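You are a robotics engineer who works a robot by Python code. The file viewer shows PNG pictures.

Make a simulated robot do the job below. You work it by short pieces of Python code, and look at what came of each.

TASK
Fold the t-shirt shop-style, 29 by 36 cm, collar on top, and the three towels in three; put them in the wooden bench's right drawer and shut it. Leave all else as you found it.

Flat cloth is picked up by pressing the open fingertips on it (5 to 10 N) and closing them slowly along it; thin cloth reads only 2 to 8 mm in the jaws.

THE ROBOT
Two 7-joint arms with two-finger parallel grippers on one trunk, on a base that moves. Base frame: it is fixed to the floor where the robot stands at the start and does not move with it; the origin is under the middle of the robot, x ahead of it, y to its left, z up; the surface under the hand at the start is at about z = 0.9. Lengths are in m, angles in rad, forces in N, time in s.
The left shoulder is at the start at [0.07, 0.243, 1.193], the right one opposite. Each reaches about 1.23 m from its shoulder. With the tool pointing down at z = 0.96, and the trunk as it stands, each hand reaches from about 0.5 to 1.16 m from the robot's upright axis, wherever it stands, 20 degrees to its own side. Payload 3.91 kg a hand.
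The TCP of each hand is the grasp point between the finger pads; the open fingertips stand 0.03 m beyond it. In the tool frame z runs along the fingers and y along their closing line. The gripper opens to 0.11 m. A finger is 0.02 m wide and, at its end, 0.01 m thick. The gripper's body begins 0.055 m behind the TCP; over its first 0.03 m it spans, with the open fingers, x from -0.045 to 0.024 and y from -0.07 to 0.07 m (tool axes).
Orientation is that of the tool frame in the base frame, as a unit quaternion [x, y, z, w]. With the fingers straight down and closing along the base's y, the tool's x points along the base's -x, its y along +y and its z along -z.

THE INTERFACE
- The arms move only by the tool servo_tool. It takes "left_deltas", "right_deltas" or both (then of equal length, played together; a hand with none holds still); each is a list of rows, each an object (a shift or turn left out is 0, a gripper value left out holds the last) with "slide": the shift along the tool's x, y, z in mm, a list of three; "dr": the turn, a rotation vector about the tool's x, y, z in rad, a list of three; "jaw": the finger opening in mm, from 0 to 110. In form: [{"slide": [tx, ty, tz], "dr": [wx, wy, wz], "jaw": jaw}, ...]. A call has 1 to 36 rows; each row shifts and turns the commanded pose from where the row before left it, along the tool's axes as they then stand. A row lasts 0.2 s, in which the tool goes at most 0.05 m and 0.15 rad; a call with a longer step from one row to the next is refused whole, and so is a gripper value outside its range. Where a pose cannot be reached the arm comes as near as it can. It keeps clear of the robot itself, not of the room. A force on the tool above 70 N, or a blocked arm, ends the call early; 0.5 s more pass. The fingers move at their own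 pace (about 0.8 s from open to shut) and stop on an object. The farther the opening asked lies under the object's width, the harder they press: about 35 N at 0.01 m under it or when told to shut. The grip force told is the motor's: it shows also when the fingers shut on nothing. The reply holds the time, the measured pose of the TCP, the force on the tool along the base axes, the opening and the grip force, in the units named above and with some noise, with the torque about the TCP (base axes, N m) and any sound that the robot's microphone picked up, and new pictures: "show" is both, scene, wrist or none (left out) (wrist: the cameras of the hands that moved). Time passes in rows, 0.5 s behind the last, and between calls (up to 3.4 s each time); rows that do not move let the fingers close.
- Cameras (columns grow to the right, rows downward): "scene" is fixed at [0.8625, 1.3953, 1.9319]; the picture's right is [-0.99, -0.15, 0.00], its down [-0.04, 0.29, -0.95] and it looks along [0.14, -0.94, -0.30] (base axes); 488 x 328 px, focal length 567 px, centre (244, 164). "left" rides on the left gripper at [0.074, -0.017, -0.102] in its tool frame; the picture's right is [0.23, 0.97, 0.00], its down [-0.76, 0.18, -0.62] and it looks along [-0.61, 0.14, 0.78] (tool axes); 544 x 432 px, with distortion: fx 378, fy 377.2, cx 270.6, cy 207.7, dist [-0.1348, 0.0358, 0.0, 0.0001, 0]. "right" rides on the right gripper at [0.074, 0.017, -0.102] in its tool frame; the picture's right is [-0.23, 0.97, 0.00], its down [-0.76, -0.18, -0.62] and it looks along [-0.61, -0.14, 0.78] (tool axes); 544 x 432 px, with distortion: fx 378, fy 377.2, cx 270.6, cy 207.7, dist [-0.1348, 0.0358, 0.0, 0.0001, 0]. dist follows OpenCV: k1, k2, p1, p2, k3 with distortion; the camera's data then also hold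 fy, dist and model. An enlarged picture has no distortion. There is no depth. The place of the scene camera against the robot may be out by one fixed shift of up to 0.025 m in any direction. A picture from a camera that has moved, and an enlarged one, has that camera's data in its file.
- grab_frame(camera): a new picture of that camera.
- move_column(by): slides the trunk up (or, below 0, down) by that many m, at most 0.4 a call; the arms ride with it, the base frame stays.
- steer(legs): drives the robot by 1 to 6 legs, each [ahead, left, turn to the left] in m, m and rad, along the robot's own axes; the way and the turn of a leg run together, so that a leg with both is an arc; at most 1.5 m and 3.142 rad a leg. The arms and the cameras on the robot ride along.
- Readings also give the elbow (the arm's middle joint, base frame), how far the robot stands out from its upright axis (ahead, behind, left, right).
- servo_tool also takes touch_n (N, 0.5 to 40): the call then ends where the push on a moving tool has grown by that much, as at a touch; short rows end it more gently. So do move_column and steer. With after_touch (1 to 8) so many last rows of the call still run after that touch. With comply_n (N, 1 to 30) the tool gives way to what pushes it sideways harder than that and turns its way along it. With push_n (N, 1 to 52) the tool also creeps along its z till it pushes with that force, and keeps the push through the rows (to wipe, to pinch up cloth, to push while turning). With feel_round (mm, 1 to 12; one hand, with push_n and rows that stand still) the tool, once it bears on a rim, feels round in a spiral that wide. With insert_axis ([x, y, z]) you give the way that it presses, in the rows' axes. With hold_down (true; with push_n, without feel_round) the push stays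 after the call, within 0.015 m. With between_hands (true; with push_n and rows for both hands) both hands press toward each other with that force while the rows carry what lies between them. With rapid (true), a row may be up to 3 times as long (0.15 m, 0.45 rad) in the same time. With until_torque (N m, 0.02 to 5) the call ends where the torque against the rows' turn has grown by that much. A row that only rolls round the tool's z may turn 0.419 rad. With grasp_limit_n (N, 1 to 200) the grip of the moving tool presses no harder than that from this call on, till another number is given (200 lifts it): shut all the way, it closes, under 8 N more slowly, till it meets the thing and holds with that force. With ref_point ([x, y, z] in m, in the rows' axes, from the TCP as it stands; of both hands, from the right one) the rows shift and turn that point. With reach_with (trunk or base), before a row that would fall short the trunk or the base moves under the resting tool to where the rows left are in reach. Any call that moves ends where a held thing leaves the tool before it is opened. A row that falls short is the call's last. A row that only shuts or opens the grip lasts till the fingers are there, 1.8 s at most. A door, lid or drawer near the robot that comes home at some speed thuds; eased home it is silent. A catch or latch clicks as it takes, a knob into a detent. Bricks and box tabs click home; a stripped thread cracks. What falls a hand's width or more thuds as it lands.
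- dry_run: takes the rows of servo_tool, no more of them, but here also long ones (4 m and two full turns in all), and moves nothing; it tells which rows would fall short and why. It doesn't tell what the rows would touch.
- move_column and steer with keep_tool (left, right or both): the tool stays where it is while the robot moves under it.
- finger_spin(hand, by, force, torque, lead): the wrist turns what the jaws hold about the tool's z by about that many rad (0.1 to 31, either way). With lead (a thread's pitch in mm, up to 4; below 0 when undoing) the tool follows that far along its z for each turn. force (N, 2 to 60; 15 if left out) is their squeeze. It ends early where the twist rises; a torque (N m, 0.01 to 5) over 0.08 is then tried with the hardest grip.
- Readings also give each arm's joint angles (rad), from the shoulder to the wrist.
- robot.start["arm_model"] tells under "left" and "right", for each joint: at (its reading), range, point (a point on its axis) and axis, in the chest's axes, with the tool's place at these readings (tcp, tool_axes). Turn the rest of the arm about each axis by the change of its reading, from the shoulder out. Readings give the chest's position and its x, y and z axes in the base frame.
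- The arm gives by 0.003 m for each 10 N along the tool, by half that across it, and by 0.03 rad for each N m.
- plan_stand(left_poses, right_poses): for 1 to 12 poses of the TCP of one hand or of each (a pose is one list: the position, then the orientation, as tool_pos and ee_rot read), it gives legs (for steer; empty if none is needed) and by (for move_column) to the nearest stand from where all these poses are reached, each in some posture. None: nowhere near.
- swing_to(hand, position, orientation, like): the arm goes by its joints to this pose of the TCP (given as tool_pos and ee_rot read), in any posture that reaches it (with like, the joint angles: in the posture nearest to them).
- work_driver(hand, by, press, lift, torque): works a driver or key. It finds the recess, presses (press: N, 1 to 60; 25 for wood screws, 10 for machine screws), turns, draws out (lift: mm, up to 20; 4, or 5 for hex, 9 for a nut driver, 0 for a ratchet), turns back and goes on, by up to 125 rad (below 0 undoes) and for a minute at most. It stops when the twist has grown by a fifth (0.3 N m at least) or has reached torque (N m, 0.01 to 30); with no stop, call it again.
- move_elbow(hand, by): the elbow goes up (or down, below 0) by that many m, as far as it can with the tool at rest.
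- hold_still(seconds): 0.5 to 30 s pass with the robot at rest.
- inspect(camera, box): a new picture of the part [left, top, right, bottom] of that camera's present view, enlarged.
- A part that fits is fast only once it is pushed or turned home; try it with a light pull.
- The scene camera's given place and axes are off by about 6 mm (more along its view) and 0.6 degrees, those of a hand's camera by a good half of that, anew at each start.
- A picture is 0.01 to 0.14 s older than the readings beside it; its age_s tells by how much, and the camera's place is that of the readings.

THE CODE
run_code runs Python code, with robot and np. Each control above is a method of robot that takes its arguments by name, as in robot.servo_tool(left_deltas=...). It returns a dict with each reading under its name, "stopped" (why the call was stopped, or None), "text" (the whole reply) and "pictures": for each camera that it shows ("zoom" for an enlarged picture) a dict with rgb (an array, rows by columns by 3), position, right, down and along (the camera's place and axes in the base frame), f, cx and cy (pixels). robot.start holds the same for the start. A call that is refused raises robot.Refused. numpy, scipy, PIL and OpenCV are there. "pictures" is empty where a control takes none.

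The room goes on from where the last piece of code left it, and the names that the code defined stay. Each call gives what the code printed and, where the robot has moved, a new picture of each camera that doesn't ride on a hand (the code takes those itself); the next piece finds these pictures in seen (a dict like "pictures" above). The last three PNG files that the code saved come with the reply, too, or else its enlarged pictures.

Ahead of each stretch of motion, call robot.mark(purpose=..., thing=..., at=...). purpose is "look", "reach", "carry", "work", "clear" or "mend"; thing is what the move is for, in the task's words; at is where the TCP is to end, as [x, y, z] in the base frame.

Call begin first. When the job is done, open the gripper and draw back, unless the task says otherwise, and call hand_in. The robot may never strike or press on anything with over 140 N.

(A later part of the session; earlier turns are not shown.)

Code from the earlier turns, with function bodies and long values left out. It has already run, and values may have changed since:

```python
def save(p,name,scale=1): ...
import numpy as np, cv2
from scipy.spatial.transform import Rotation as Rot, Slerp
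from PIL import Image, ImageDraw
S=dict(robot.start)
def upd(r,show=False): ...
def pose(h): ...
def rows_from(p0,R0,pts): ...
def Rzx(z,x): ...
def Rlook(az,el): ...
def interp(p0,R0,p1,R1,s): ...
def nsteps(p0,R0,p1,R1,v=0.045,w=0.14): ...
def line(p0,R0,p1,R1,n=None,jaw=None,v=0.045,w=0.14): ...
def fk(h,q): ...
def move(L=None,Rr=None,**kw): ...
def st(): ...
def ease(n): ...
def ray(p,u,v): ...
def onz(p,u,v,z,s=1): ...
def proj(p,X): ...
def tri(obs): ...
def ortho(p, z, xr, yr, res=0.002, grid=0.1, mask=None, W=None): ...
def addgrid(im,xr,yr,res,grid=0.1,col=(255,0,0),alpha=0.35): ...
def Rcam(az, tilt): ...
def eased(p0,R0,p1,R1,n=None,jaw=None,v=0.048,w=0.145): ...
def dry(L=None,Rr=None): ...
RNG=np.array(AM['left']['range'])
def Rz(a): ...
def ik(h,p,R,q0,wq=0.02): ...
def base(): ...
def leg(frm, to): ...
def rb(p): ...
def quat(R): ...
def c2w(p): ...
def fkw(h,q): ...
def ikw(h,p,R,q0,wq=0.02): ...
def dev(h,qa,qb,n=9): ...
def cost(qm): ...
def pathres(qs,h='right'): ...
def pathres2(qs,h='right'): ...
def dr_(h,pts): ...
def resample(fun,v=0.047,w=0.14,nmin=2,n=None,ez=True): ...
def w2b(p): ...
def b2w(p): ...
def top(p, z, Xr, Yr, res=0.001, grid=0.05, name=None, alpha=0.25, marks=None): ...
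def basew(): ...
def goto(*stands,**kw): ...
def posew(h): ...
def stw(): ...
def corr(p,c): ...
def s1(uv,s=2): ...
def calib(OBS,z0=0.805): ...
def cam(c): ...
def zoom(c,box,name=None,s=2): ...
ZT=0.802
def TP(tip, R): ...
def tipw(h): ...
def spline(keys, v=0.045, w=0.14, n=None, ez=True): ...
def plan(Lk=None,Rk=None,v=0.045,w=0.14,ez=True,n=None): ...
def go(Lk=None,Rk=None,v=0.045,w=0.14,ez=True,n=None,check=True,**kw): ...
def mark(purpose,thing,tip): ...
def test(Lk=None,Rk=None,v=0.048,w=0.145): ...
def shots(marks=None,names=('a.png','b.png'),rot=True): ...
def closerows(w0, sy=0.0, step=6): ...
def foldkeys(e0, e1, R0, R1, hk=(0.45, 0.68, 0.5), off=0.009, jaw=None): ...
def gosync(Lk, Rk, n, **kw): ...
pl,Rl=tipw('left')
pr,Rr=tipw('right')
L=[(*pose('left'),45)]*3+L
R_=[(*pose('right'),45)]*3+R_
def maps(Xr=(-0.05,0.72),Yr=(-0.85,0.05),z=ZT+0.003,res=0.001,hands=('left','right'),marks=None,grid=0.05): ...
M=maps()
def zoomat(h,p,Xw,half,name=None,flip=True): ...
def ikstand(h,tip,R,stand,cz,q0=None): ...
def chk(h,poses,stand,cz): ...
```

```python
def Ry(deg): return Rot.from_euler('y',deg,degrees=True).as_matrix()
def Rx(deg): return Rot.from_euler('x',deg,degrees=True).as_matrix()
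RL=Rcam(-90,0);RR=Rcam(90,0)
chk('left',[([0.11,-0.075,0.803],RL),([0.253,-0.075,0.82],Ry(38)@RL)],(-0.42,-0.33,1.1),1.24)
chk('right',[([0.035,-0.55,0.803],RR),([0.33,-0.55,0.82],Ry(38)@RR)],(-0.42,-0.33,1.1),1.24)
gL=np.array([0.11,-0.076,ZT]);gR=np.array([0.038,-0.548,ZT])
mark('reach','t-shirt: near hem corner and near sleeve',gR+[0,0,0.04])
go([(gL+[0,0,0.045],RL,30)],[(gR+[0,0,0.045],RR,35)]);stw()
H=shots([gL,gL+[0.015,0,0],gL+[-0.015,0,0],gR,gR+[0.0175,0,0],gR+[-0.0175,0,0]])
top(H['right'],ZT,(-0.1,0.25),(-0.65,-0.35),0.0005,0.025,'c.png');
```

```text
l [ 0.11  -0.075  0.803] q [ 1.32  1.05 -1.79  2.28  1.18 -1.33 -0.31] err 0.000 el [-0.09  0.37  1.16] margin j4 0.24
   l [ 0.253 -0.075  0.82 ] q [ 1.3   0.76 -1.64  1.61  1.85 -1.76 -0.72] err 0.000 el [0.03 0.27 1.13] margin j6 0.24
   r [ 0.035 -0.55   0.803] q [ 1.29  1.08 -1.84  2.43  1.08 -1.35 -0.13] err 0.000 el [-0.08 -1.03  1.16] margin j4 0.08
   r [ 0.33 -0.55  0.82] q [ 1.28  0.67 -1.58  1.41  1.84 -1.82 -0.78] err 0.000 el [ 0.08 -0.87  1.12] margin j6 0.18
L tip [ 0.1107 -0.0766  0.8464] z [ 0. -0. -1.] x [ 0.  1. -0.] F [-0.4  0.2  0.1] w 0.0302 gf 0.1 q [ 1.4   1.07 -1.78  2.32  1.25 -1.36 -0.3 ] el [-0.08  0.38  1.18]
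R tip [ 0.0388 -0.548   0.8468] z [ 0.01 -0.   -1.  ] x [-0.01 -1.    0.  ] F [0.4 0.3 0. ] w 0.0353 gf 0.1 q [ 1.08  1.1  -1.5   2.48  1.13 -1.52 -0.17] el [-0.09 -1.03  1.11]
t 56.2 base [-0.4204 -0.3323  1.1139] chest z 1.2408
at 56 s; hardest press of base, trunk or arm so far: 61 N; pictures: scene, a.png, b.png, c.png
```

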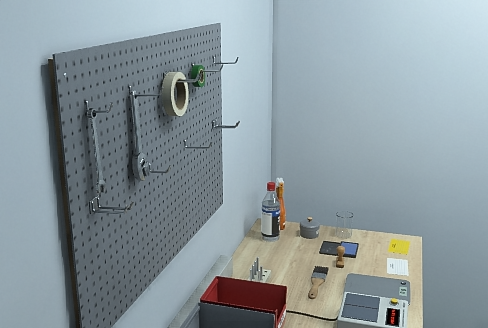

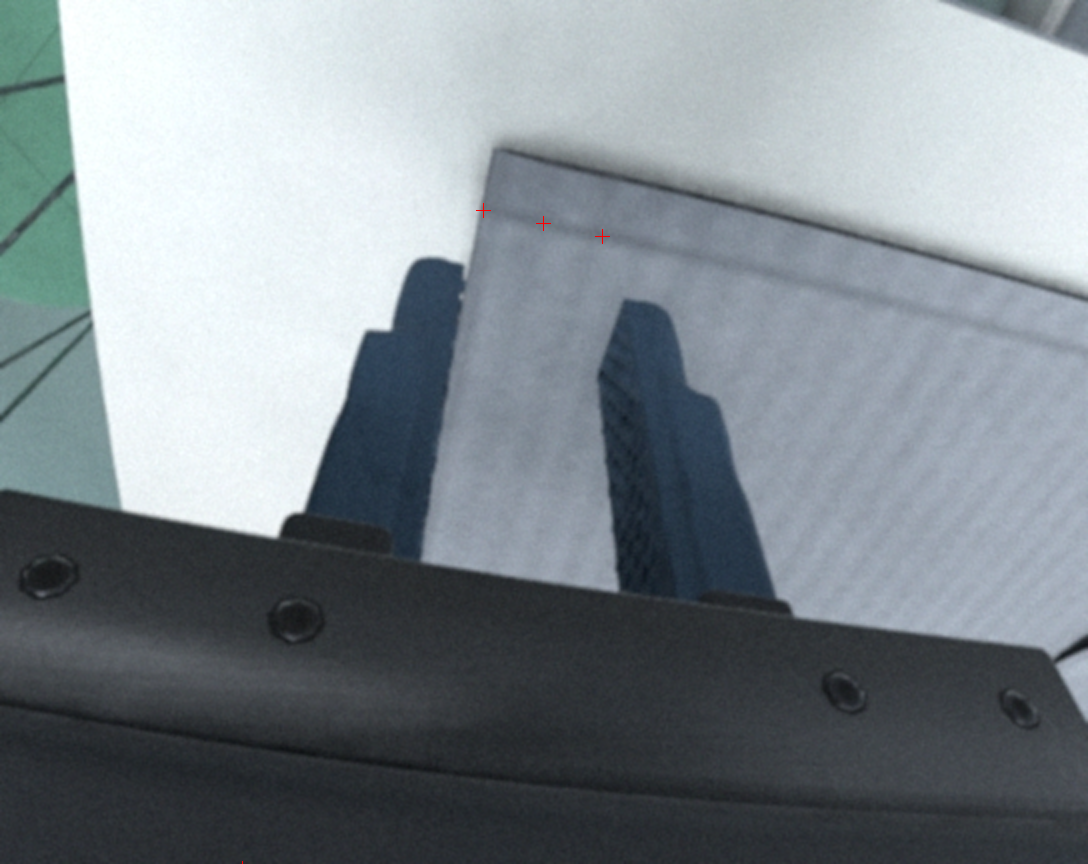

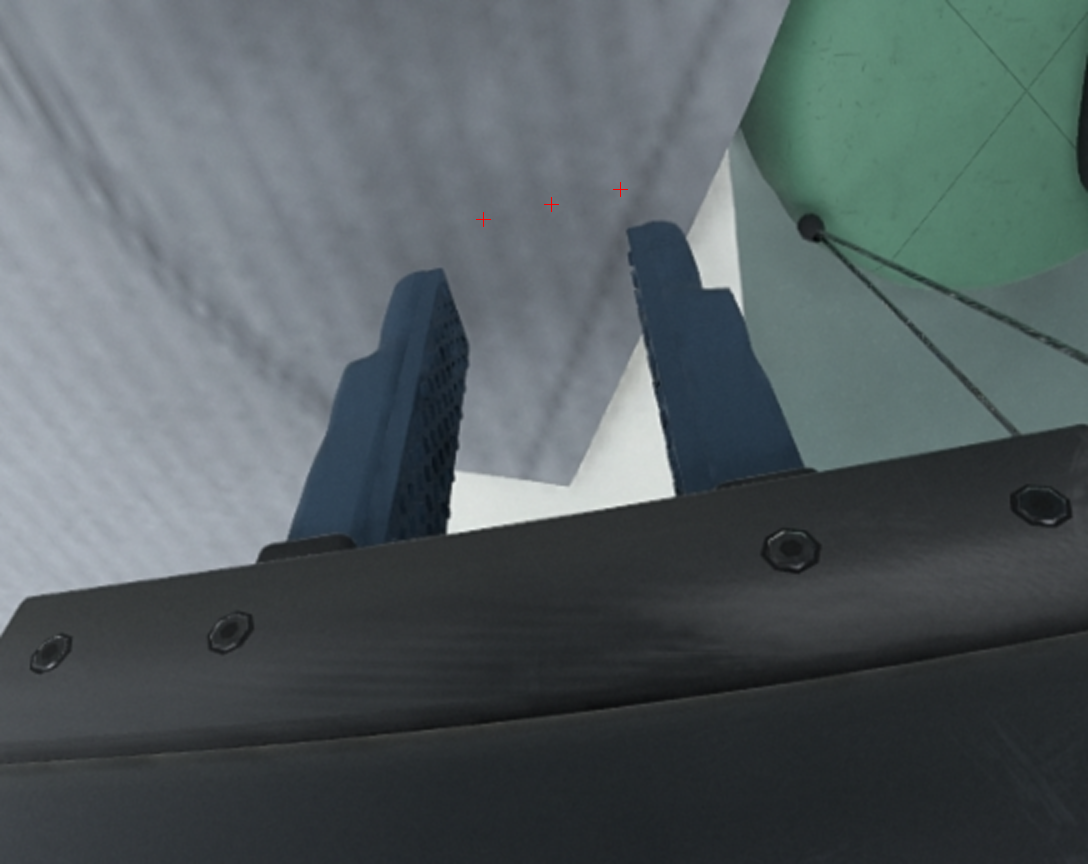

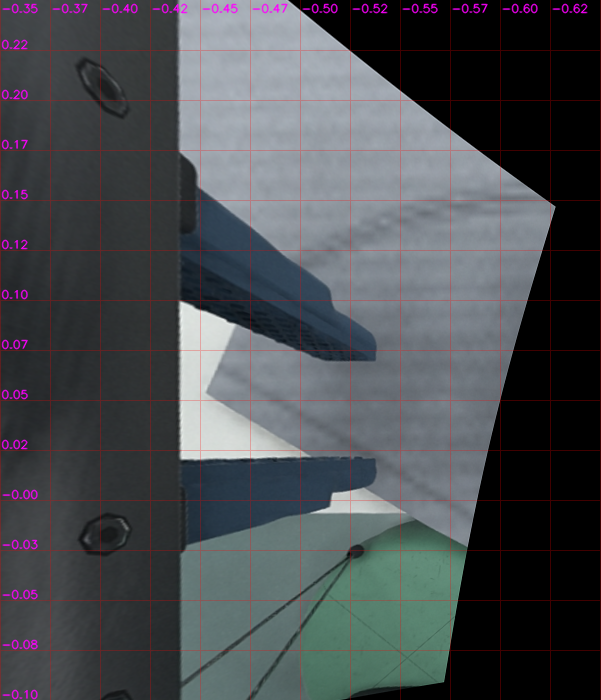

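```python
def pinch(L=None,Rr=None,force=7,gap=0.005,still=4,step=6):
    # each: (tip on the cloth, R, opening, sy)
    ks=[None if x is None else [(np.array(x[0])-gap*x[1][:,2],x[1],x[2])] for x in(L,Rr)]
    go(*ks,v=0.025)
    a={}
    for h,x in(('left',L),('right',Rr)):
        if x is not None: a[h+'_deltas']=[{}]*still
    upd(robot.servo_tool(**a,push_n=force))
    c={h:(tipw(h)[0].round(4),S[h+'_ft_force']) for h,x in(('left',L),('right',Rr)) if x is not None};print('contact',c)
    for h,x in(('left',L),('right',Rr)):
        if x is not None: a[h+'_deltas']=closerows(x[2],x[3],step)
    n=max(len(v) for v in a.values())
    for k in a: a[k]=a[k]+[{}]*(n-len(a[k]))
    return upd(robot.servo_tool(**a,push_n=force))
print(RL[:,1],RR[:,1])
gL=np.array([0.116,-0.074,ZT]);gR=np.array([0.031,-0.548,ZT])
pinch((gL,RL,30,0.8),(gR,RR,35,-0.8));stw();H=shots()
```

```text
[1. 0. 0.] [-1.  0.  0.]
contact {'left': (array([ 0.1159, -0.0736,  0.8023]), [0.3, -1.2, 7.4]), 'right': (array([ 0.0309, -0.5474,  0.8032]), [0.8, -1.0, 7.9])}
L tip [ 0.1258 -0.0736  0.8024] z [ 0.01  0.   -1.  ] x [-0.  1.  0.] F [-1.9  0.   7. ] w 0.005 gf 5.1 q [ 1.36  1.04 -1.82  2.25  1.19 -1.31 -0.32] el [-0.07  0.37  1.17]
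R tip [ 0.0429 -0.5471  0.8033] z [-0.  0. -1.] x [ 0. -1. -0.] F [-1.5 -0.1  7.4] w 0.0043 gf 11.7 q [ 1.02  1.08 -1.53  2.42  1.06 -1.47 -0.2 ] el [-0.09 -1.03  1.09]
t 59.7 base [-0.4204 -0.3323  1.1139] chest z 1.2411
at 60 s; hardest press of base, trunk or arm so far: 61 N; pictures: scene, a.png, b.png
```

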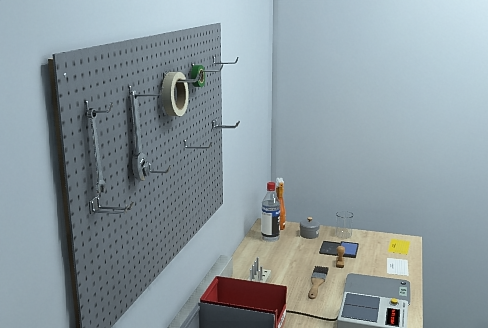

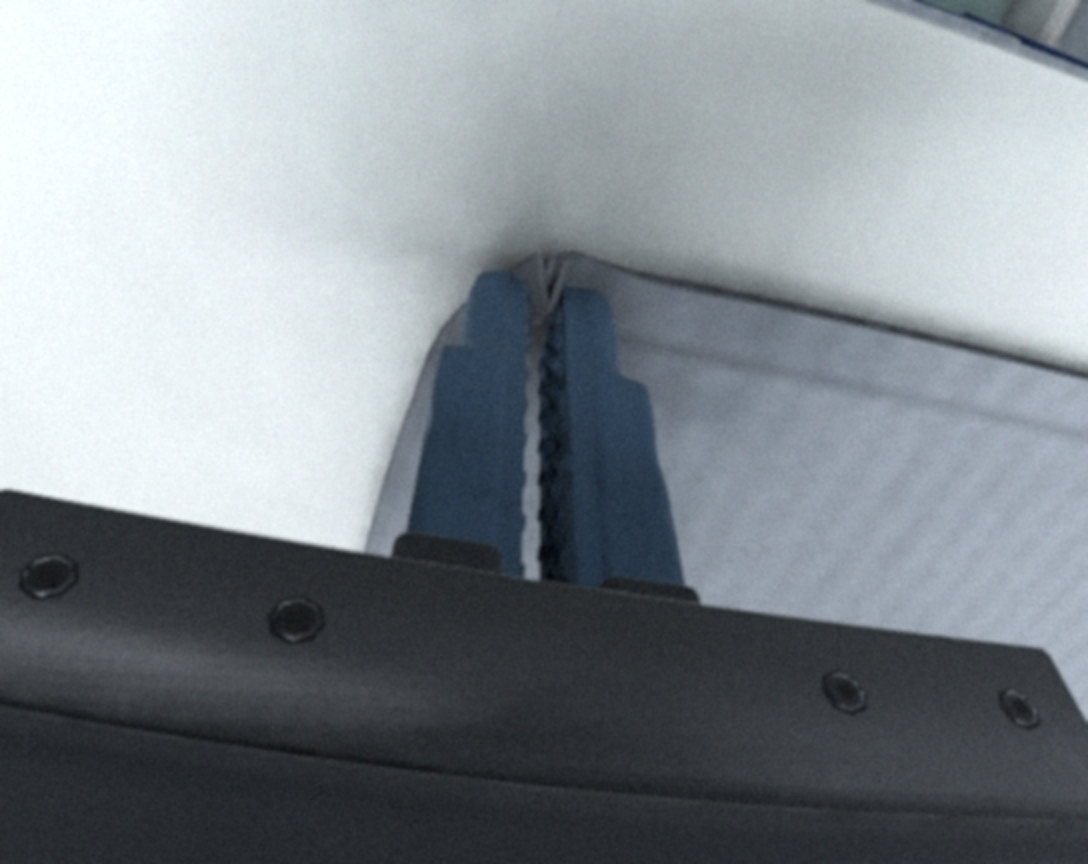

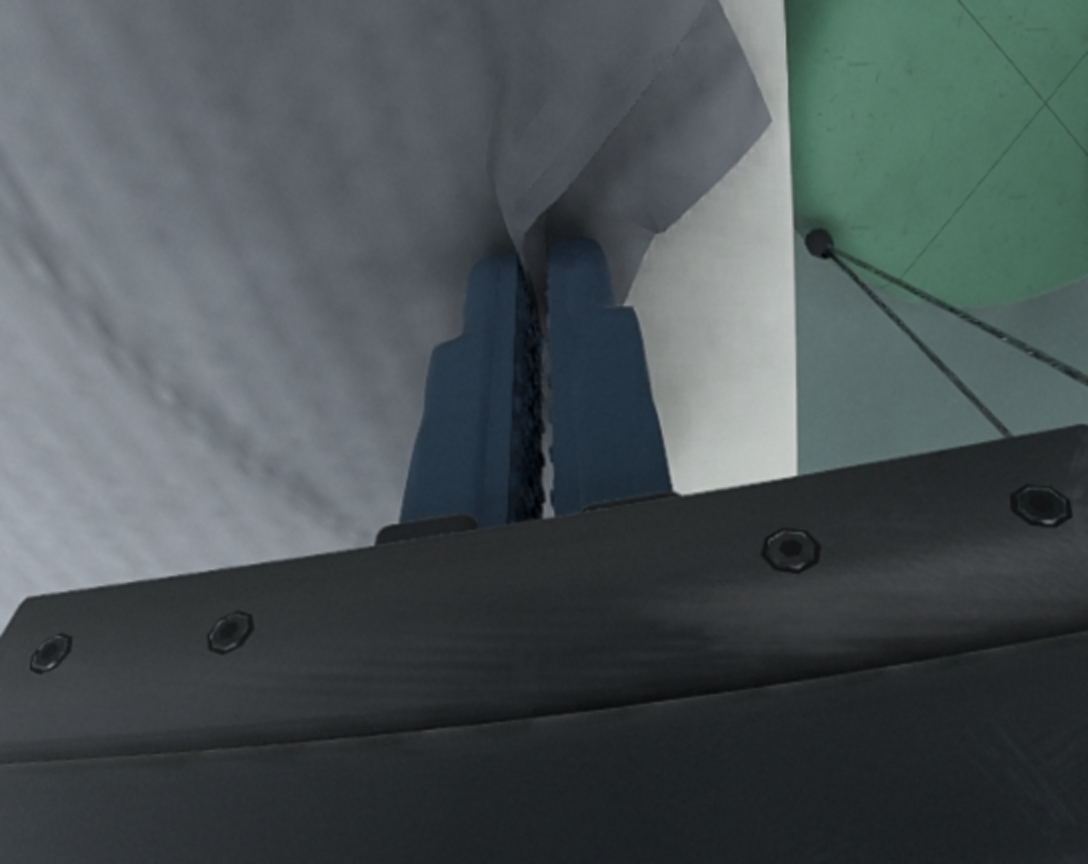

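```python
pl,Rl=tipw('left');pr,Rr=tipw('right')
Lk=foldkeys(pl,[0.253,-0.073,ZT+0.016],Rl,Ry(40)@RL,hk=(0.55,0.8,0.6),off=0)
Rk=foldkeys(pr,[0.338,-0.549,ZT+0.022],Rr,Ry(40)@RR,hk=(0.45,0.7,0.52),off=0)
mark('work','t-shirt: fold the near side in',Rk[-1][0])
gosync(Lk,Rk,18);stw()
H=shots()
```

```text
L tip [ 0.2534 -0.0727  0.8145] z [-0.65 -0.   -0.76] x [-0.01  1.   -0.  ] F [-0.2 -0.   0.6] w 0.0047 gf 4.2 q [ 1.38  0.75 -1.76  1.6   1.93 -1.72 -0.75] el [0.05 0.26 1.16]
R tip [ 0.3383 -0.55    0.8214] z [-0.64 -0.   -0.77] x [-0. -1.  0.] F [-0.2  0.5  0. ] w 0.004 gf 10.7 q [ 1.29  0.65 -1.59  1.38  1.86 -1.85 -0.78] el [ 0.1  -0.86  1.12]
t 64.3 base [-0.4204 -0.3323  1.1139] chest z 1.2414
at 64 s; hardest press of base, trunk or arm so far: 61 N; pictures: scene, a.png, b.png
```

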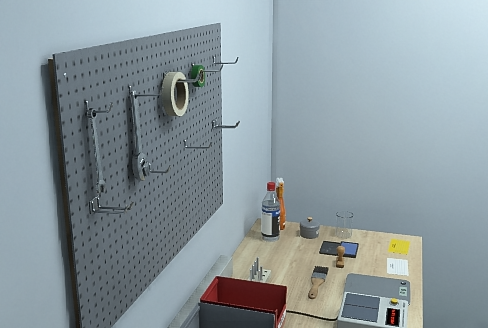

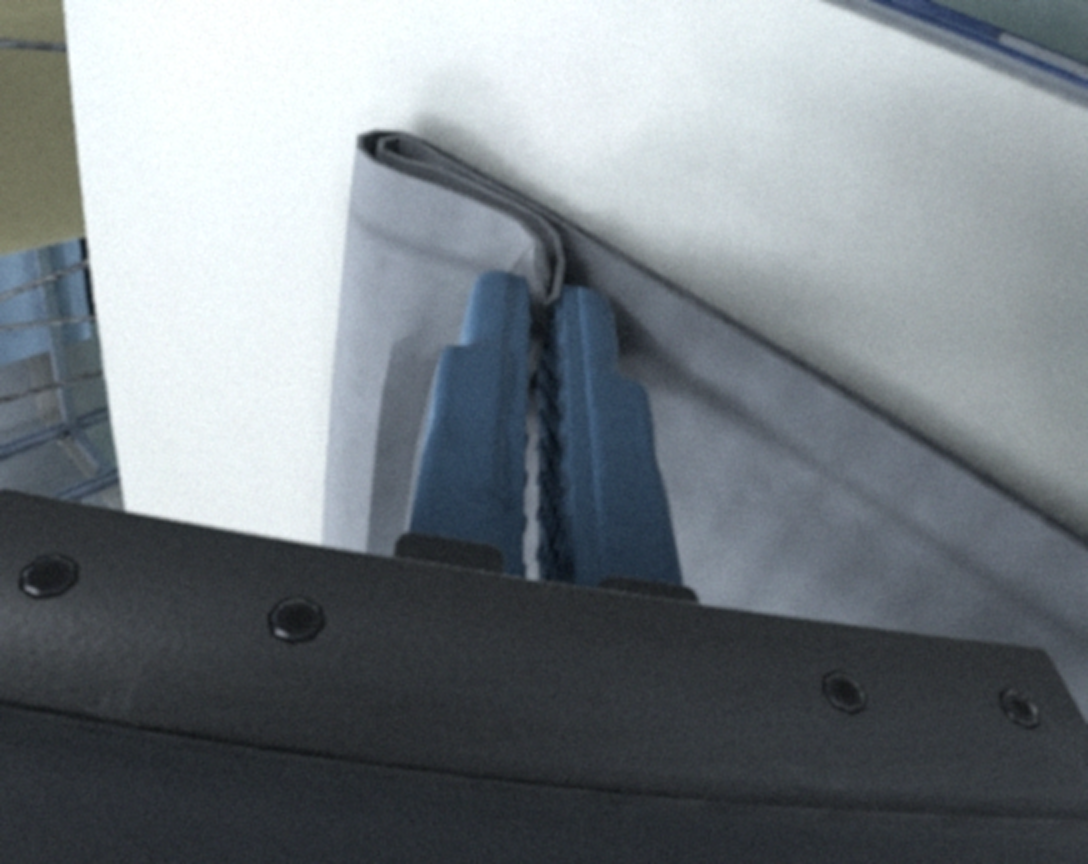

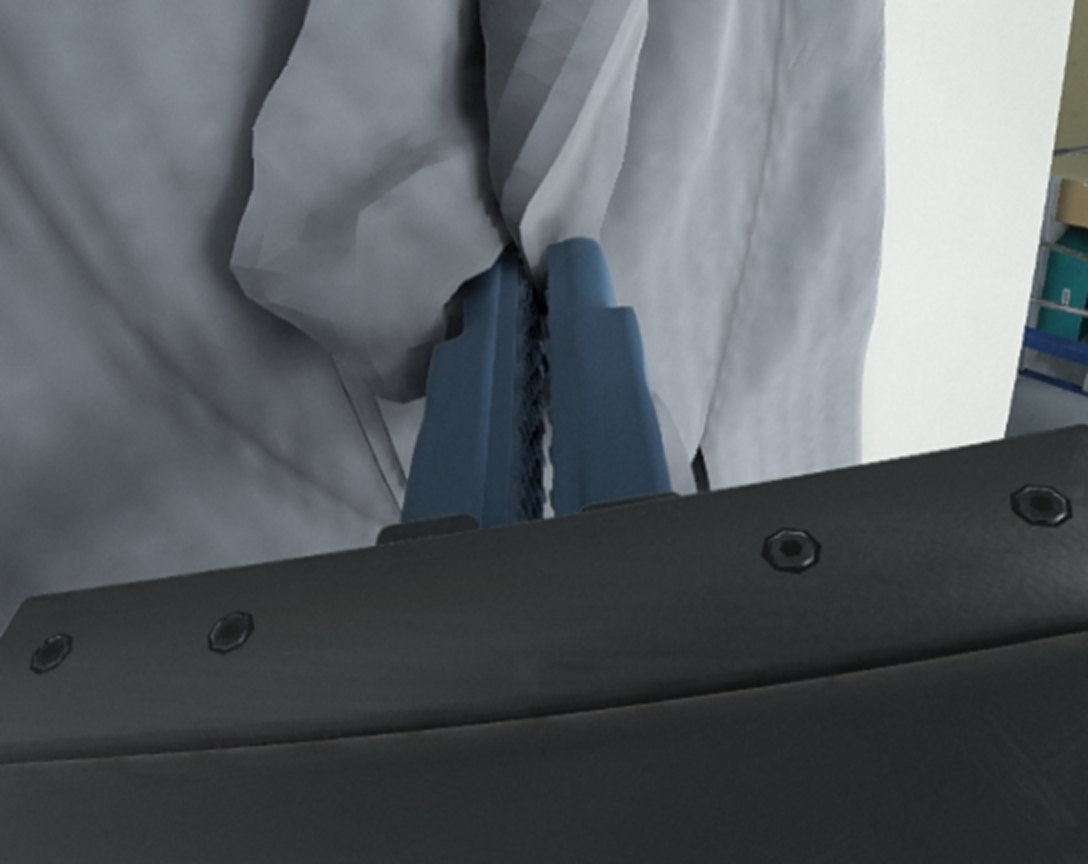

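```python
def pw(p,u,v,z=ZT,s=2): return b2w(onz(p,u,v,z,s)).round(4)
for uv in[(357,140),(340,300),(323,540)]: print('L',pw(H['left'],*uv,ZT+0.005))
print('hem',pw(H['left'],1080,540,ZT+0.002))
for uv in[(885,10),(884,220),(862,450)]: print('R',pw(H['right'],*uv,ZT+0.005))
```

```text
L [ 0.1835 -0.0636  0.807 ]
L [ 0.1829 -0.1092  0.807 ]
L [ 0.1838 -0.2088  0.807 ]
hem [ 0.3508 -0.0576  0.804 ]
R [ 0.1831 -0.5632  0.807 ]
R [ 0.1821 -0.4919  0.807 ]
R [ 0.192  -0.3884  0.807 ]
at 64 s; hardest press of base, trunk or arm so far: 61 N; pictures: none, as the robot has not moved
```

```python
pl,Rl=tipw('left');pr,Rr=tipw('right')
go([(pl+[0.014,0,0.003],Rl)],[(pr+[0.015,0,0.003],Rr)],n=3)
def release_pts(h,to,low=None):
    # open while the lower finger stays where it is
    p,R=tipw(h);w0=S[h+'_grip_width']*1000
    s=-np.sign(-R[2,1]) if abs(R[2,1])>0.1 else 0   # slide away from the lower finger
    out=[]
    for f in(0.3,0.7,1.0):
        out.append((*TP(p+R[:,1]*s*f*(to-w0)/2000,R),to))
    return out,p+R[:,1]*s*(to-w0)/2000
def leave(Lk=None,Rk=None,to=30,back=0.04,v=0.045,w=0.14):
    ks={};pre={}
    for h,k in(('left',Lk),('right',Rk)):
        if k is None: continue
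        pre[h],p=release_pts(h,to);R=tipw(h)[1]
        ks[h]=[(p,R,to),(p-back*R[:,2]+[0,0,0.004],R,to)]+list(k)
    n=max(len(spline(k,v,w)) for k in ks.values())
    out=[pre[h]+spline(ks[h],v,w,n=n) if h in ks else None for h in('left','right')]
    tx=dry(*out)['text']
    if 'every row' not in tx: raise ValueError(tx)
    return move(*out)
mark('clear','t-shirt',[0.15,-0.15,1.15])
leave([([0.28,-0.06,1.0],Rcam(-55,-10),110),([0.17,-0.15,1.17],Rcam(0,0),110)],[([0.33,-0.55,1.0],Rcam(55,-10),110),([0.17,-0.5,1.17],Rcam(0,0),110)]);stw()
M=maps(Xr=(0.05,0.6))
```

```text
L tip [ 0.1677 -0.1511  1.1694] z [-0.    0.01 -1.  ] x [-1.  0.  0.] F [-0.3  0.2 -0.2] w 0.1098 gf 0.1 q [ 1.9   0.89 -1.62  2.21  1.86 -1.62  1.29] el [-0.01  0.32  1.36]
R tip [ 0.1715 -0.5018  1.1702] z [-0.  0. -1.] x [-1. -0.  0.] F [ 0.3  0.2 -0.1] w 0.1098 gf 0.2 q [ 1.83  0.93 -1.53  2.22  1.84 -1.67  1.32] el [ 0.   -0.97  1.33]
t 70.8 base [-0.4204 -0.3323  1.1139] chest z 1.2407
at 71 s; hardest press of base, trunk or arm so far: 61 N; pictures: scene, a.png, b.png
```

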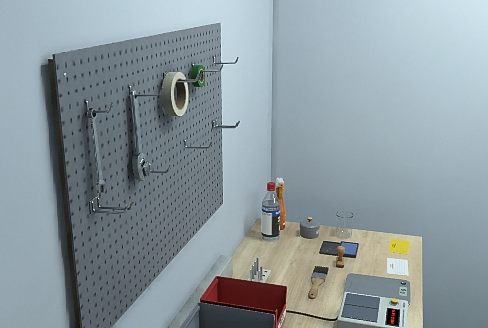

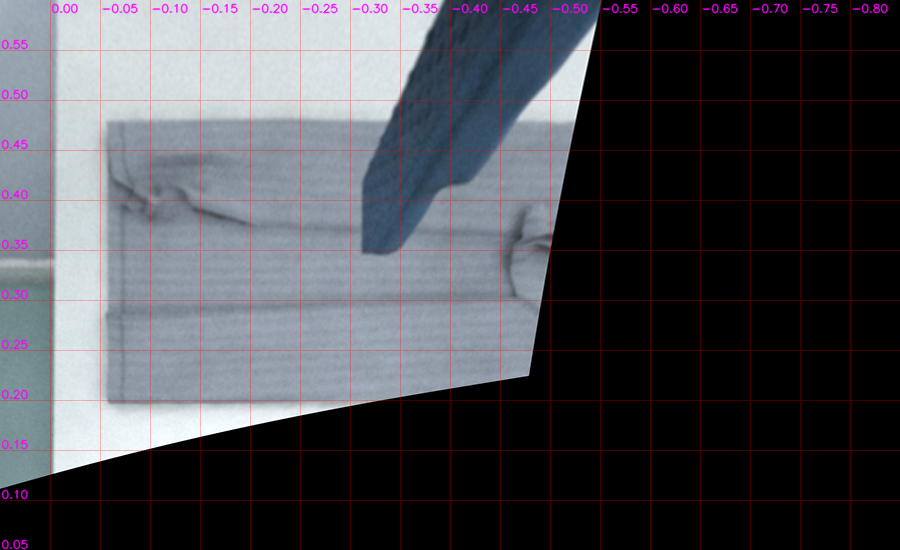

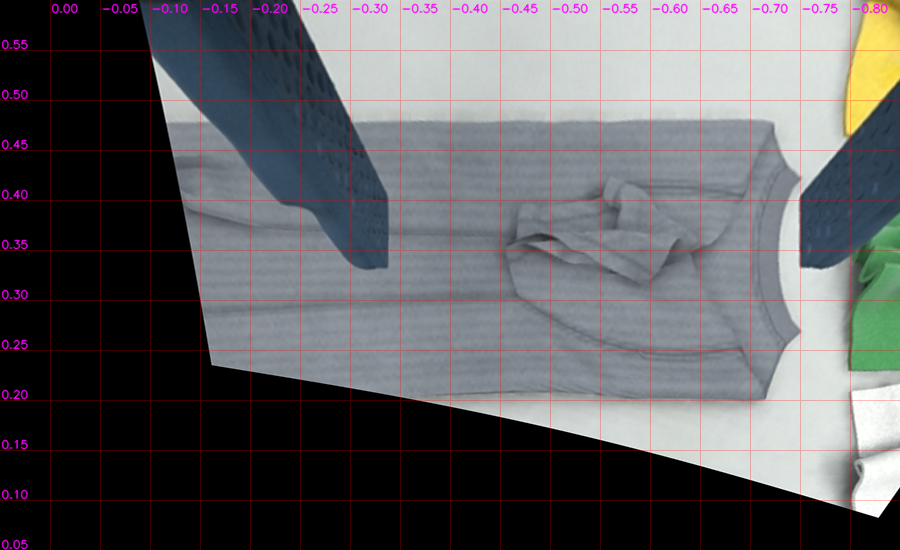

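```python
z1=zoomat('left',M['left'],[0.35,-0.12,ZT],120,'a.png');z2=zoomat('right',M['right'],[0.35,-0.56,ZT],100,'b.png')
z3=zoomat('left',M['left'],[0.35,-0.5,ZT],70,'c.png')
```

```text
at 71 s; hardest press of base, trunk or arm so far: 61 N; pictures: a.png, b.png, c.png
```

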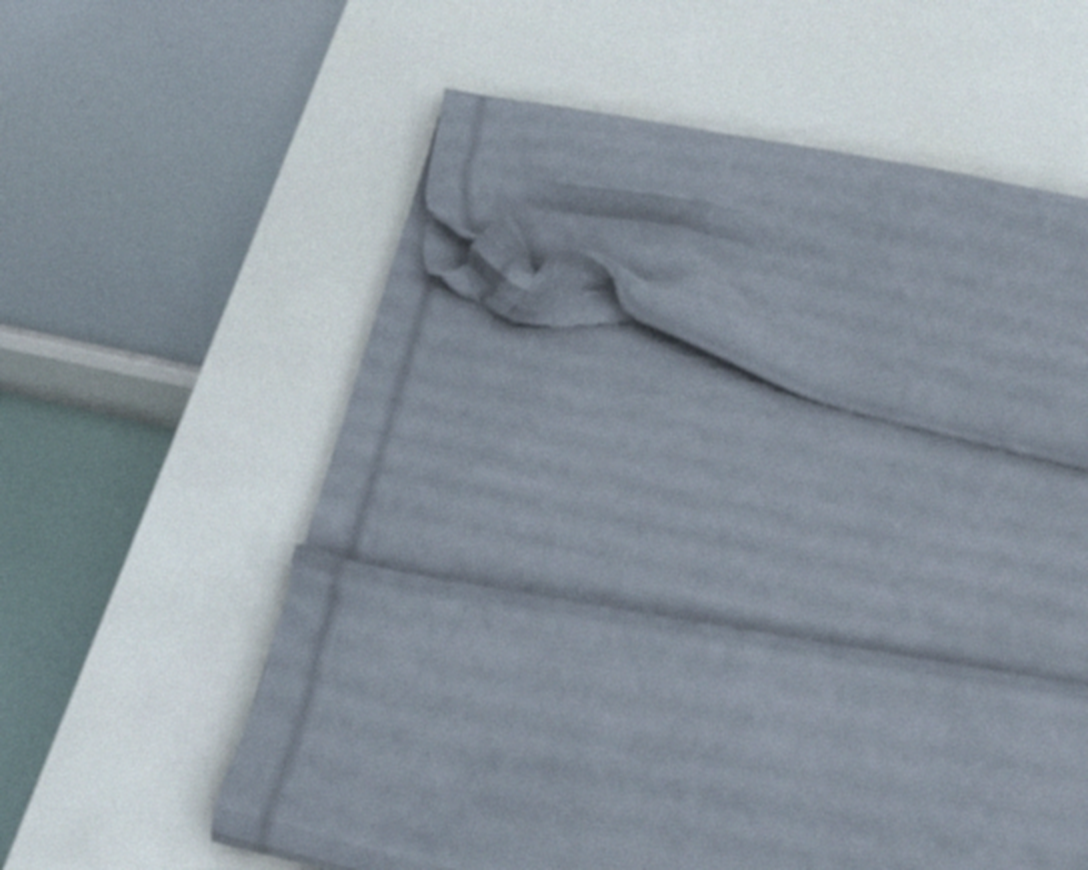

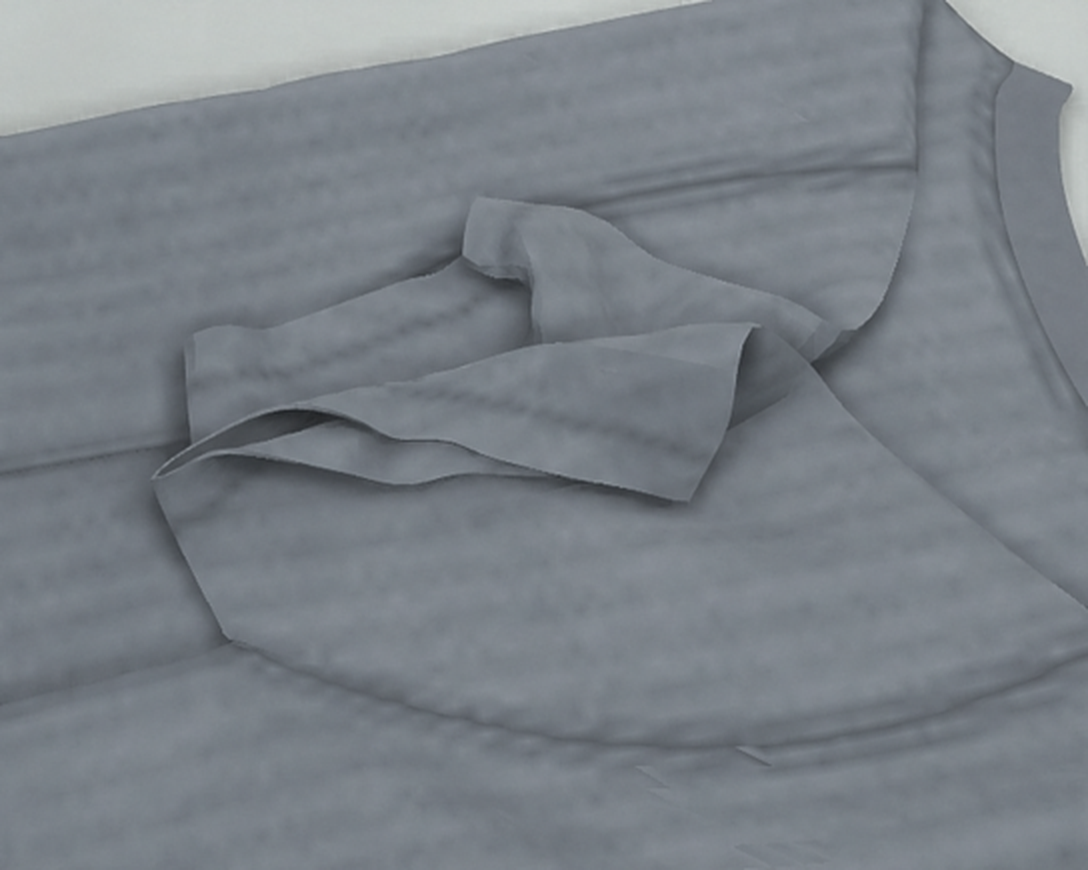

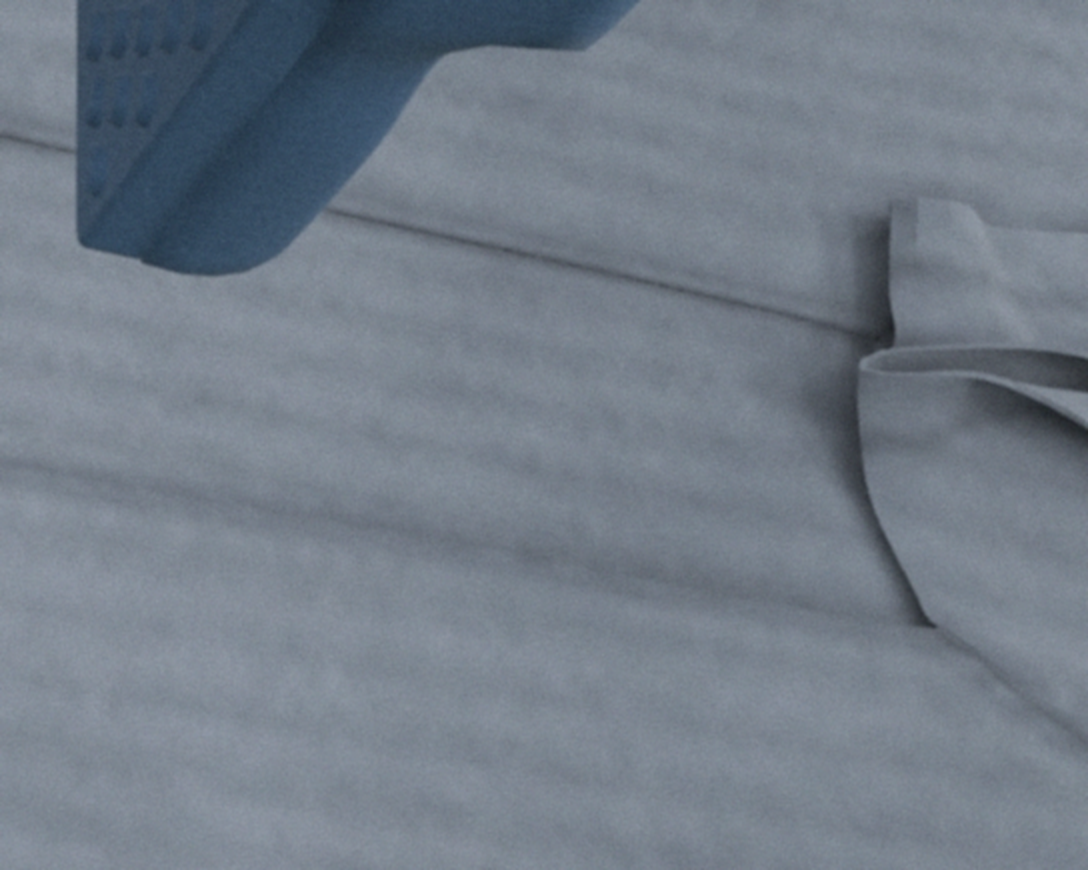

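```python
R0=Rcam(0,0)
for stand in[(-0.42,-0.3323,1.1)]:
    chk('left',[([0.235,-0.08,0.803],R0),([0.235,-0.4,1.0],Rx(15)@R0),([0.235,-0.69,0.83],Rx(35)@R0)],stand,1.24)
    chk('right',[([0.452,-0.08,0.803],R0),([0.452,-0.4,1.0],Rx(15)@R0),([0.452,-0.69,0.83],Rx(35)@R0)],stand,1.24)
print((Rx(35)@R0)[:,2])
test([([0.22,-0.06,0.95],R0,36),([0.235,-0.08,0.81],R0,36),([0.235,-0.4,1.0],Rx(15)@R0),([0.235,-0.69,0.83],Rx(35)@R0)],
     [([0.45,-0.2,1.0],R0,36),([0.452,-0.08,0.81],R0,36),([0.452,-0.4,1.0],Rx(15)@R0),([0.452,-0.69,0.83],Rx(35)@R0)])
gosync([([0.22,-0.06,0.95],R0,36),([0.235,-0.08,0.81],R0,36),([0.235,-0.4,1.0],Rx(15)@R0),([0.235,-0.69,0.83],Rx(35)@R0)],
     [([0.45,-0.2,1.0],R0,36),([0.452,-0.08,0.81],R0,36),([0.452,-0.4,1.0],Rx(15)@R0),([0.452,-0.69,0.83],Rx(35)@R0)],20,dryonly=True)
for uv in[(445,90),(427,200),(297,545),(213,835)]: print(pw(z1,1087-uv[0],869-uv[1],ZT+0.004))
print(pw(z2,1087-1072,869-90,ZT+0.001))
```

```text
l [ 0.235 -0.08   0.803] q [ 1.25  0.94 -1.61  2.01  1.26 -1.38  1.08] err 0.000 el [-0.04  0.33  1.13] margin j4 0.50
   l [ 0.235 -0.4    1.   ] q [ 1.53  0.29 -1.58  1.84  1.52 -1.83  1.53] err 0.000 el [0.16 0.04 1.23] margin j6 0.18
   l [ 0.235 -0.69   0.83 ] q [ 1.28 -0.39 -1.7   1.02  1.25 -2.    1.41] err 0.153 el [ 0.1  -0.32  1.1 ] margin j2 0.01
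   r [ 0.452 -0.08   0.803] q [ 1.32 -0.06 -1.6   0.97  1.37 -1.42  1.07] err 0.000 el [ 0.16 -0.49  1.12] margin j2 0.34
   r [ 0.452 -0.4    1.   ] q [ 1.41  0.6  -1.37  1.54  1.58 -1.45  0.94] err 0.000 el [ 0.11 -0.84  1.18] margin j6 0.55
   r [ 0.452 -0.69   0.83 ] q [ 1.06  0.93 -1.2   1.35  1.88 -1.24  0.27] err 0.000 el [-0.04 -0.98  1.09] margin j6 0.76
[ 0.      0.5736 -0.8192]
30 left hand would fall short: row 30 (row 30: the arm would meet the robot's body; short by 0.038 m and 0.035 rad; no clear posture reaches the last pose from here; it does with the base -0.071 m ahead and -0.071 to the left; it does with the tool turned by [0.035, 0.262, 0.0] rad about the base axes; with reach_with the robot looks for a place from which the rows are in reach)
43 left hand would fall short: row 20, 21 (row 20: the arm would meet the robot's body; short by 0.01 m and 0.0 rad; no clear posture reaches the last pose from here; it does with the base -0.071 m ahead and -0.071 to the left; it does with the tool turned by [0.035, 0.262, 0.0] rad about the base axes; with reach_with the robot looks for a place from which the rows are in reach)
[ 0.4778 -0.0558  0.806 ]
[ 0.4257 -0.0621  0.806 ]
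[ 0.2869 -0.0553  0.806 ]
[ 0.1984 -0.0579  0.806 ]
[ 0.4222 -0.7514  0.803 ]
at 71 s; hardest press of base, trunk or arm so far: 61 N; pictures: scene
```

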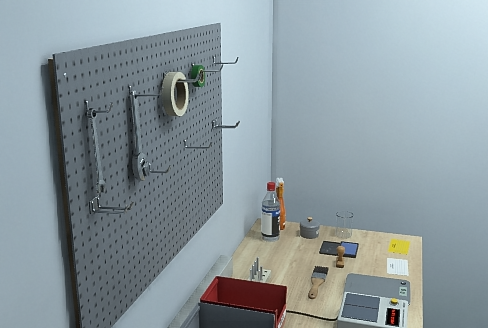

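```python
def score(h,poses,stand,cz):
    q=None;worst=9
    for tip,R in poses:
        q,e,el,mg=ikstand(h,tip,R,stand,cz,q)
        m=min(mg[1]-0.05,mg[3],mg[5]+0.12,mg[6],mg[2],mg[4],(q[3]-0.55))-5*e
        worst=min(worst,m)
    return worst
res=[]
for X in(-0.40,-0.45):
  for Y in(-0.35,-0.42,-0.5,-0.58):
    for hdg in(-10,0,12,25):
        s_=(X,Y,hdg)
        a_=score('left',[([0.235,-0.08,0.803],R0),([0.235,-0.69,0.83],Rx(28)@R0)],s_,1.22)
        b_=score('right',[([0.452,-0.08,0.803],R0),([0.452,-0.69,0.83],Rx(28)@R0)],s_,1.22)
        res.append((round(min(a_,b_),2),round(a_,2),round(b_,2),s_))
res.sort(reverse=True)
for r in res[:8]: print(r)
```

```text
(np.float64(0.1), np.float64(0.19), np.float64(0.1), (-0.4, -0.42, 0))
(np.float64(0.1), np.float64(0.1), np.float64(0.23), (-0.4, -0.5, 12))
(np.float64(0.05), np.float64(0.05), np.float64(0.26), (-0.4, -0.35, 0))
(np.float64(0.02), np.float64(0.02), np.float64(0.18), (-0.45, -0.35, 0))
(np.float64(0.0), np.float64(0.2), np.float64(0.0), (-0.4, -0.35, -10))
(np.float64(0.0), np.float64(0.0), np.float64(0.26), (-0.4, -0.58, 25))
(np.float64(-0.03), np.float64(0.08), np.float64(-0.03), (-0.45, -0.5, 12))
(np.float64(-0.03), np.float64(-0.03), np.float64(0.01), (-0.45, -0.58, 25))
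at 71 s; hardest press of base, trunk or arm so far: 61 N; pictures: none, as the robot has not moved
```

```python
mark('reach','t-shirt: hem corners',[0.235,-0.08,ZT+0.03])
goto((-0.40,-0.42,0));stw()
Lk=[([0.22,-0.1,0.95],R0,36),([0.235,-0.08,0.81],R0,36),([0.235,-0.4,1.0],Rx(15)@R0),([0.235,-0.69,0.83],Rx(32)@R0)]
Rk=[([0.44,-0.28,1.0],R0,36),([0.452,-0.08,0.81],R0,36),([0.452,-0.4,1.0],Rx(15)@R0),([0.452,-0.69,0.83],Rx(32)@R0)]
gosync(Lk,Rk,20,dryonly=True)
```

```text
L tip [ 0.1915 -0.2542  1.1696] z [-0.    0.01 -1.  ] x [-1.    0.03  0.  ] F [0.3 0.  0.1] w 0.1098 gf 0.1 q [ 1.9   0.89 -1.62  2.21  1.86 -1.62  1.3 ] el [0.02 0.22 1.36]
R tip [ 0.1879 -0.6042  1.1699] z [-0.  0. -1.] x [-1.    0.02  0.  ] F [0.1 0.  0.3] w 0.1098 gf 0.0 q [ 1.83  0.93 -1.53  2.22  1.84 -1.67  1.32] el [ 0.01 -1.07  1.33]
t 72.5 base [-0.3989 -0.4165 -0.032 ] chest z 1.2407
45 every row is in reach
at 73 s; hardest press of base, trunk or arm so far: 61 N; pictures: scene
```

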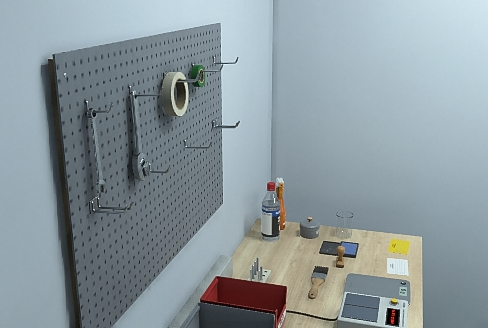

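```python
gL=np.array([0.235,-0.0795,ZT+0.002]);gR=np.array([0.452,-0.0795,ZT+0.002])
gosync([([0.215,-0.11,0.95],R0,32),(gL+[0,0,0.025],R0,32)],[([0.42,-0.22,0.97],R0,32),(gR+[0,0,0.025],R0,32)],12);stw()
H=shots([g+[0,d,0] for g in(gL,gR) for d in(-0.016,0,0.016)])
```

```text
L tip [ 0.2349 -0.0763  0.8284] z [-0. -0. -1.] x [-1.  0.  0.] F [-0.4  0.   0.2] w 0.032 gf 0.0 q [ 1.51  1.12 -1.88  2.08  1.35 -1.26  1.  ] el [-0.06  0.3   1.21]
R tip [ 0.4527 -0.0775  0.828 ] z [ 0.  0. -1.] x [-1. -0.  0.] F [ 0.1  0.4 -0.1] w 0.032 gf 0.1 q [ 1.41 -0.24 -1.73  0.84  1.53 -1.37  1.09] el [ 0.18 -0.5   1.16]
t 78.1 base [-0.3991 -0.4161 -0.032 ] chest z 1.2407
at 78 s; hardest press of base, trunk or arm so far: 61 N; pictures: scene, a.png, b.png
```

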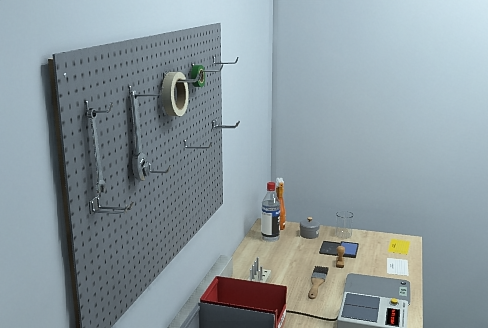

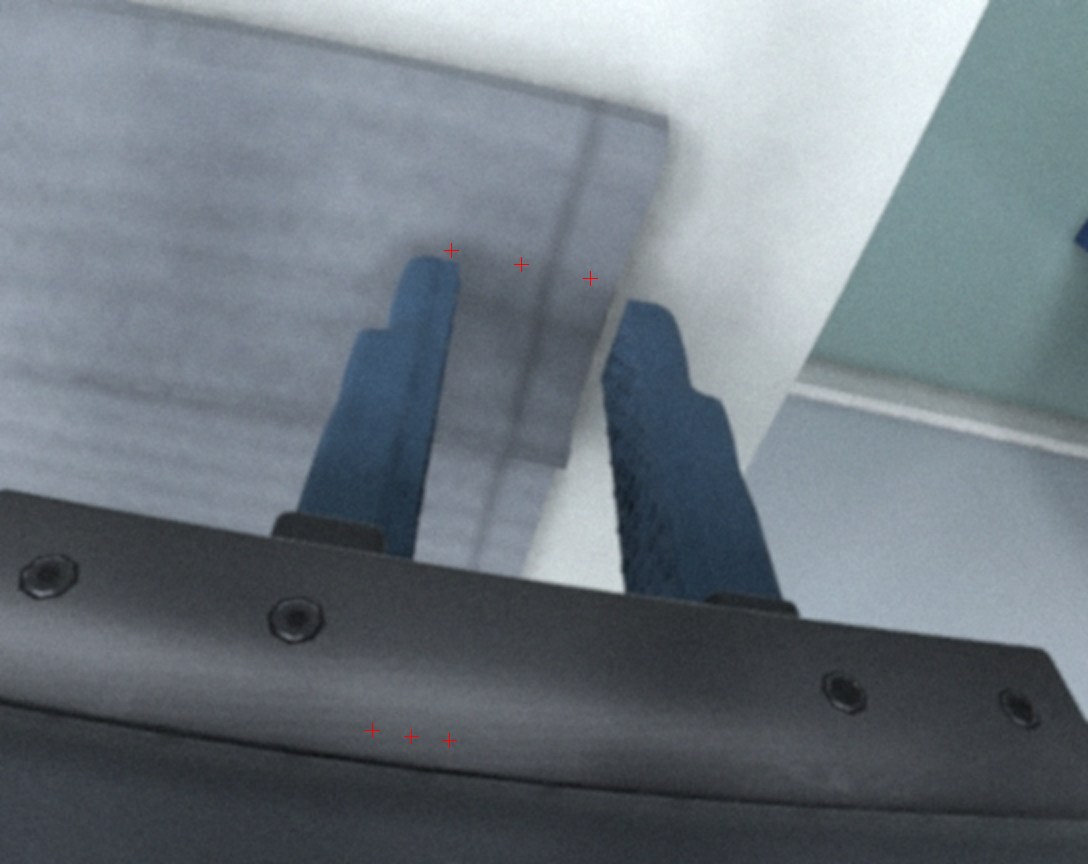

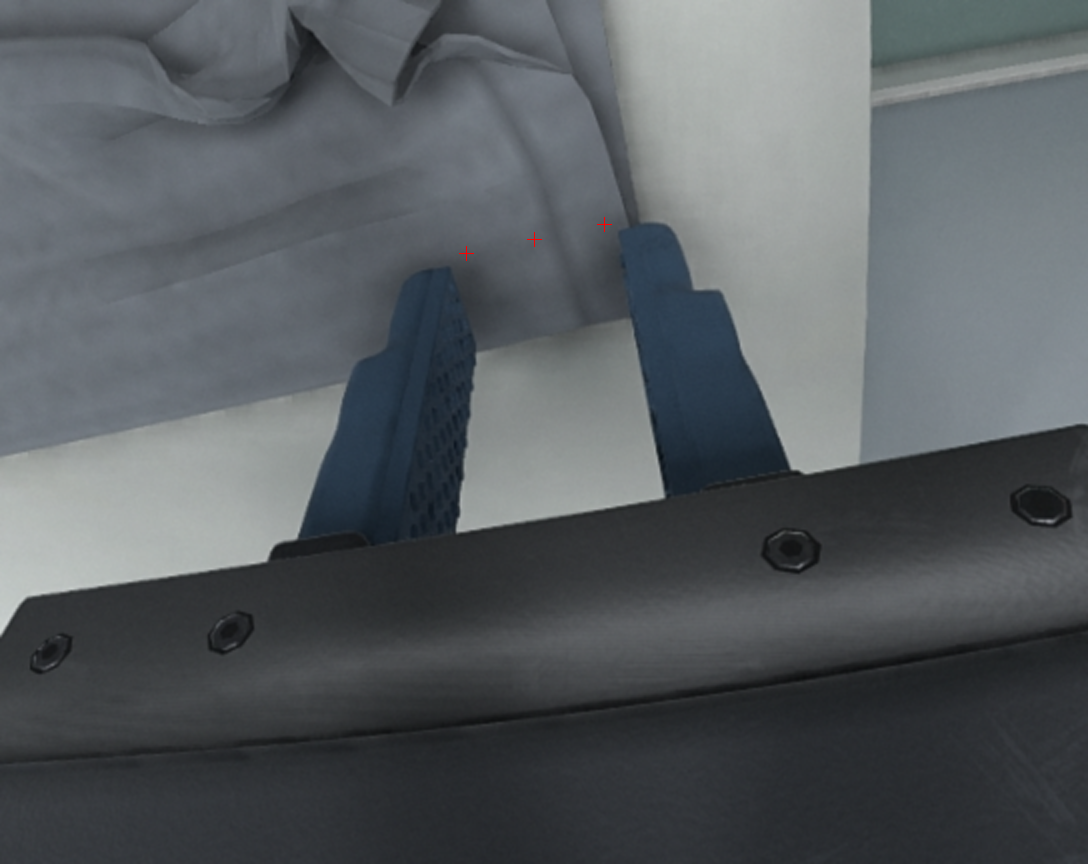

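```python
gL[1]=-0.0805;gR[1]=-0.082
pinch((gL,R0,32,-0.8),(gR,R0,32,-0.8),force=8);stw();H=shots()
```

```text
contact {'left': (array([ 0.2355, -0.0806,  0.8048]), [0.3, 0.7, 7.5]), 'right': (array([ 0.4518, -0.0821,  0.8056]), [-1.4, 0.7, 8.5])}
L tip [ 0.2354 -0.0916  0.8048] z [ 0.  0. -1.] x [-1.   -0.01 -0.  ] F [0.4 2.  7.6] w 0.0022 gf 35.1 q [ 1.47  1.09 -1.88  2.07  1.31 -1.25  1.04] el [-0.05  0.29  1.2 ]
R tip [ 0.452  -0.0924  0.8052] z [ 0.  0. -1.] x [-1.  0.  0.] F [0.2 1.3 9.9] w 0.0014 gf 35.3 q [ 1.39 -0.21 -1.73  0.85  1.5  -1.36  1.09] el [ 0.18 -0.51  1.14]
t 81.5 base [-0.3991 -0.4161 -0.032 ] chest z 1.2408
at 82 s; hardest press of base, trunk or arm so far: 61 N; pictures: scene, a.png, b.png
```

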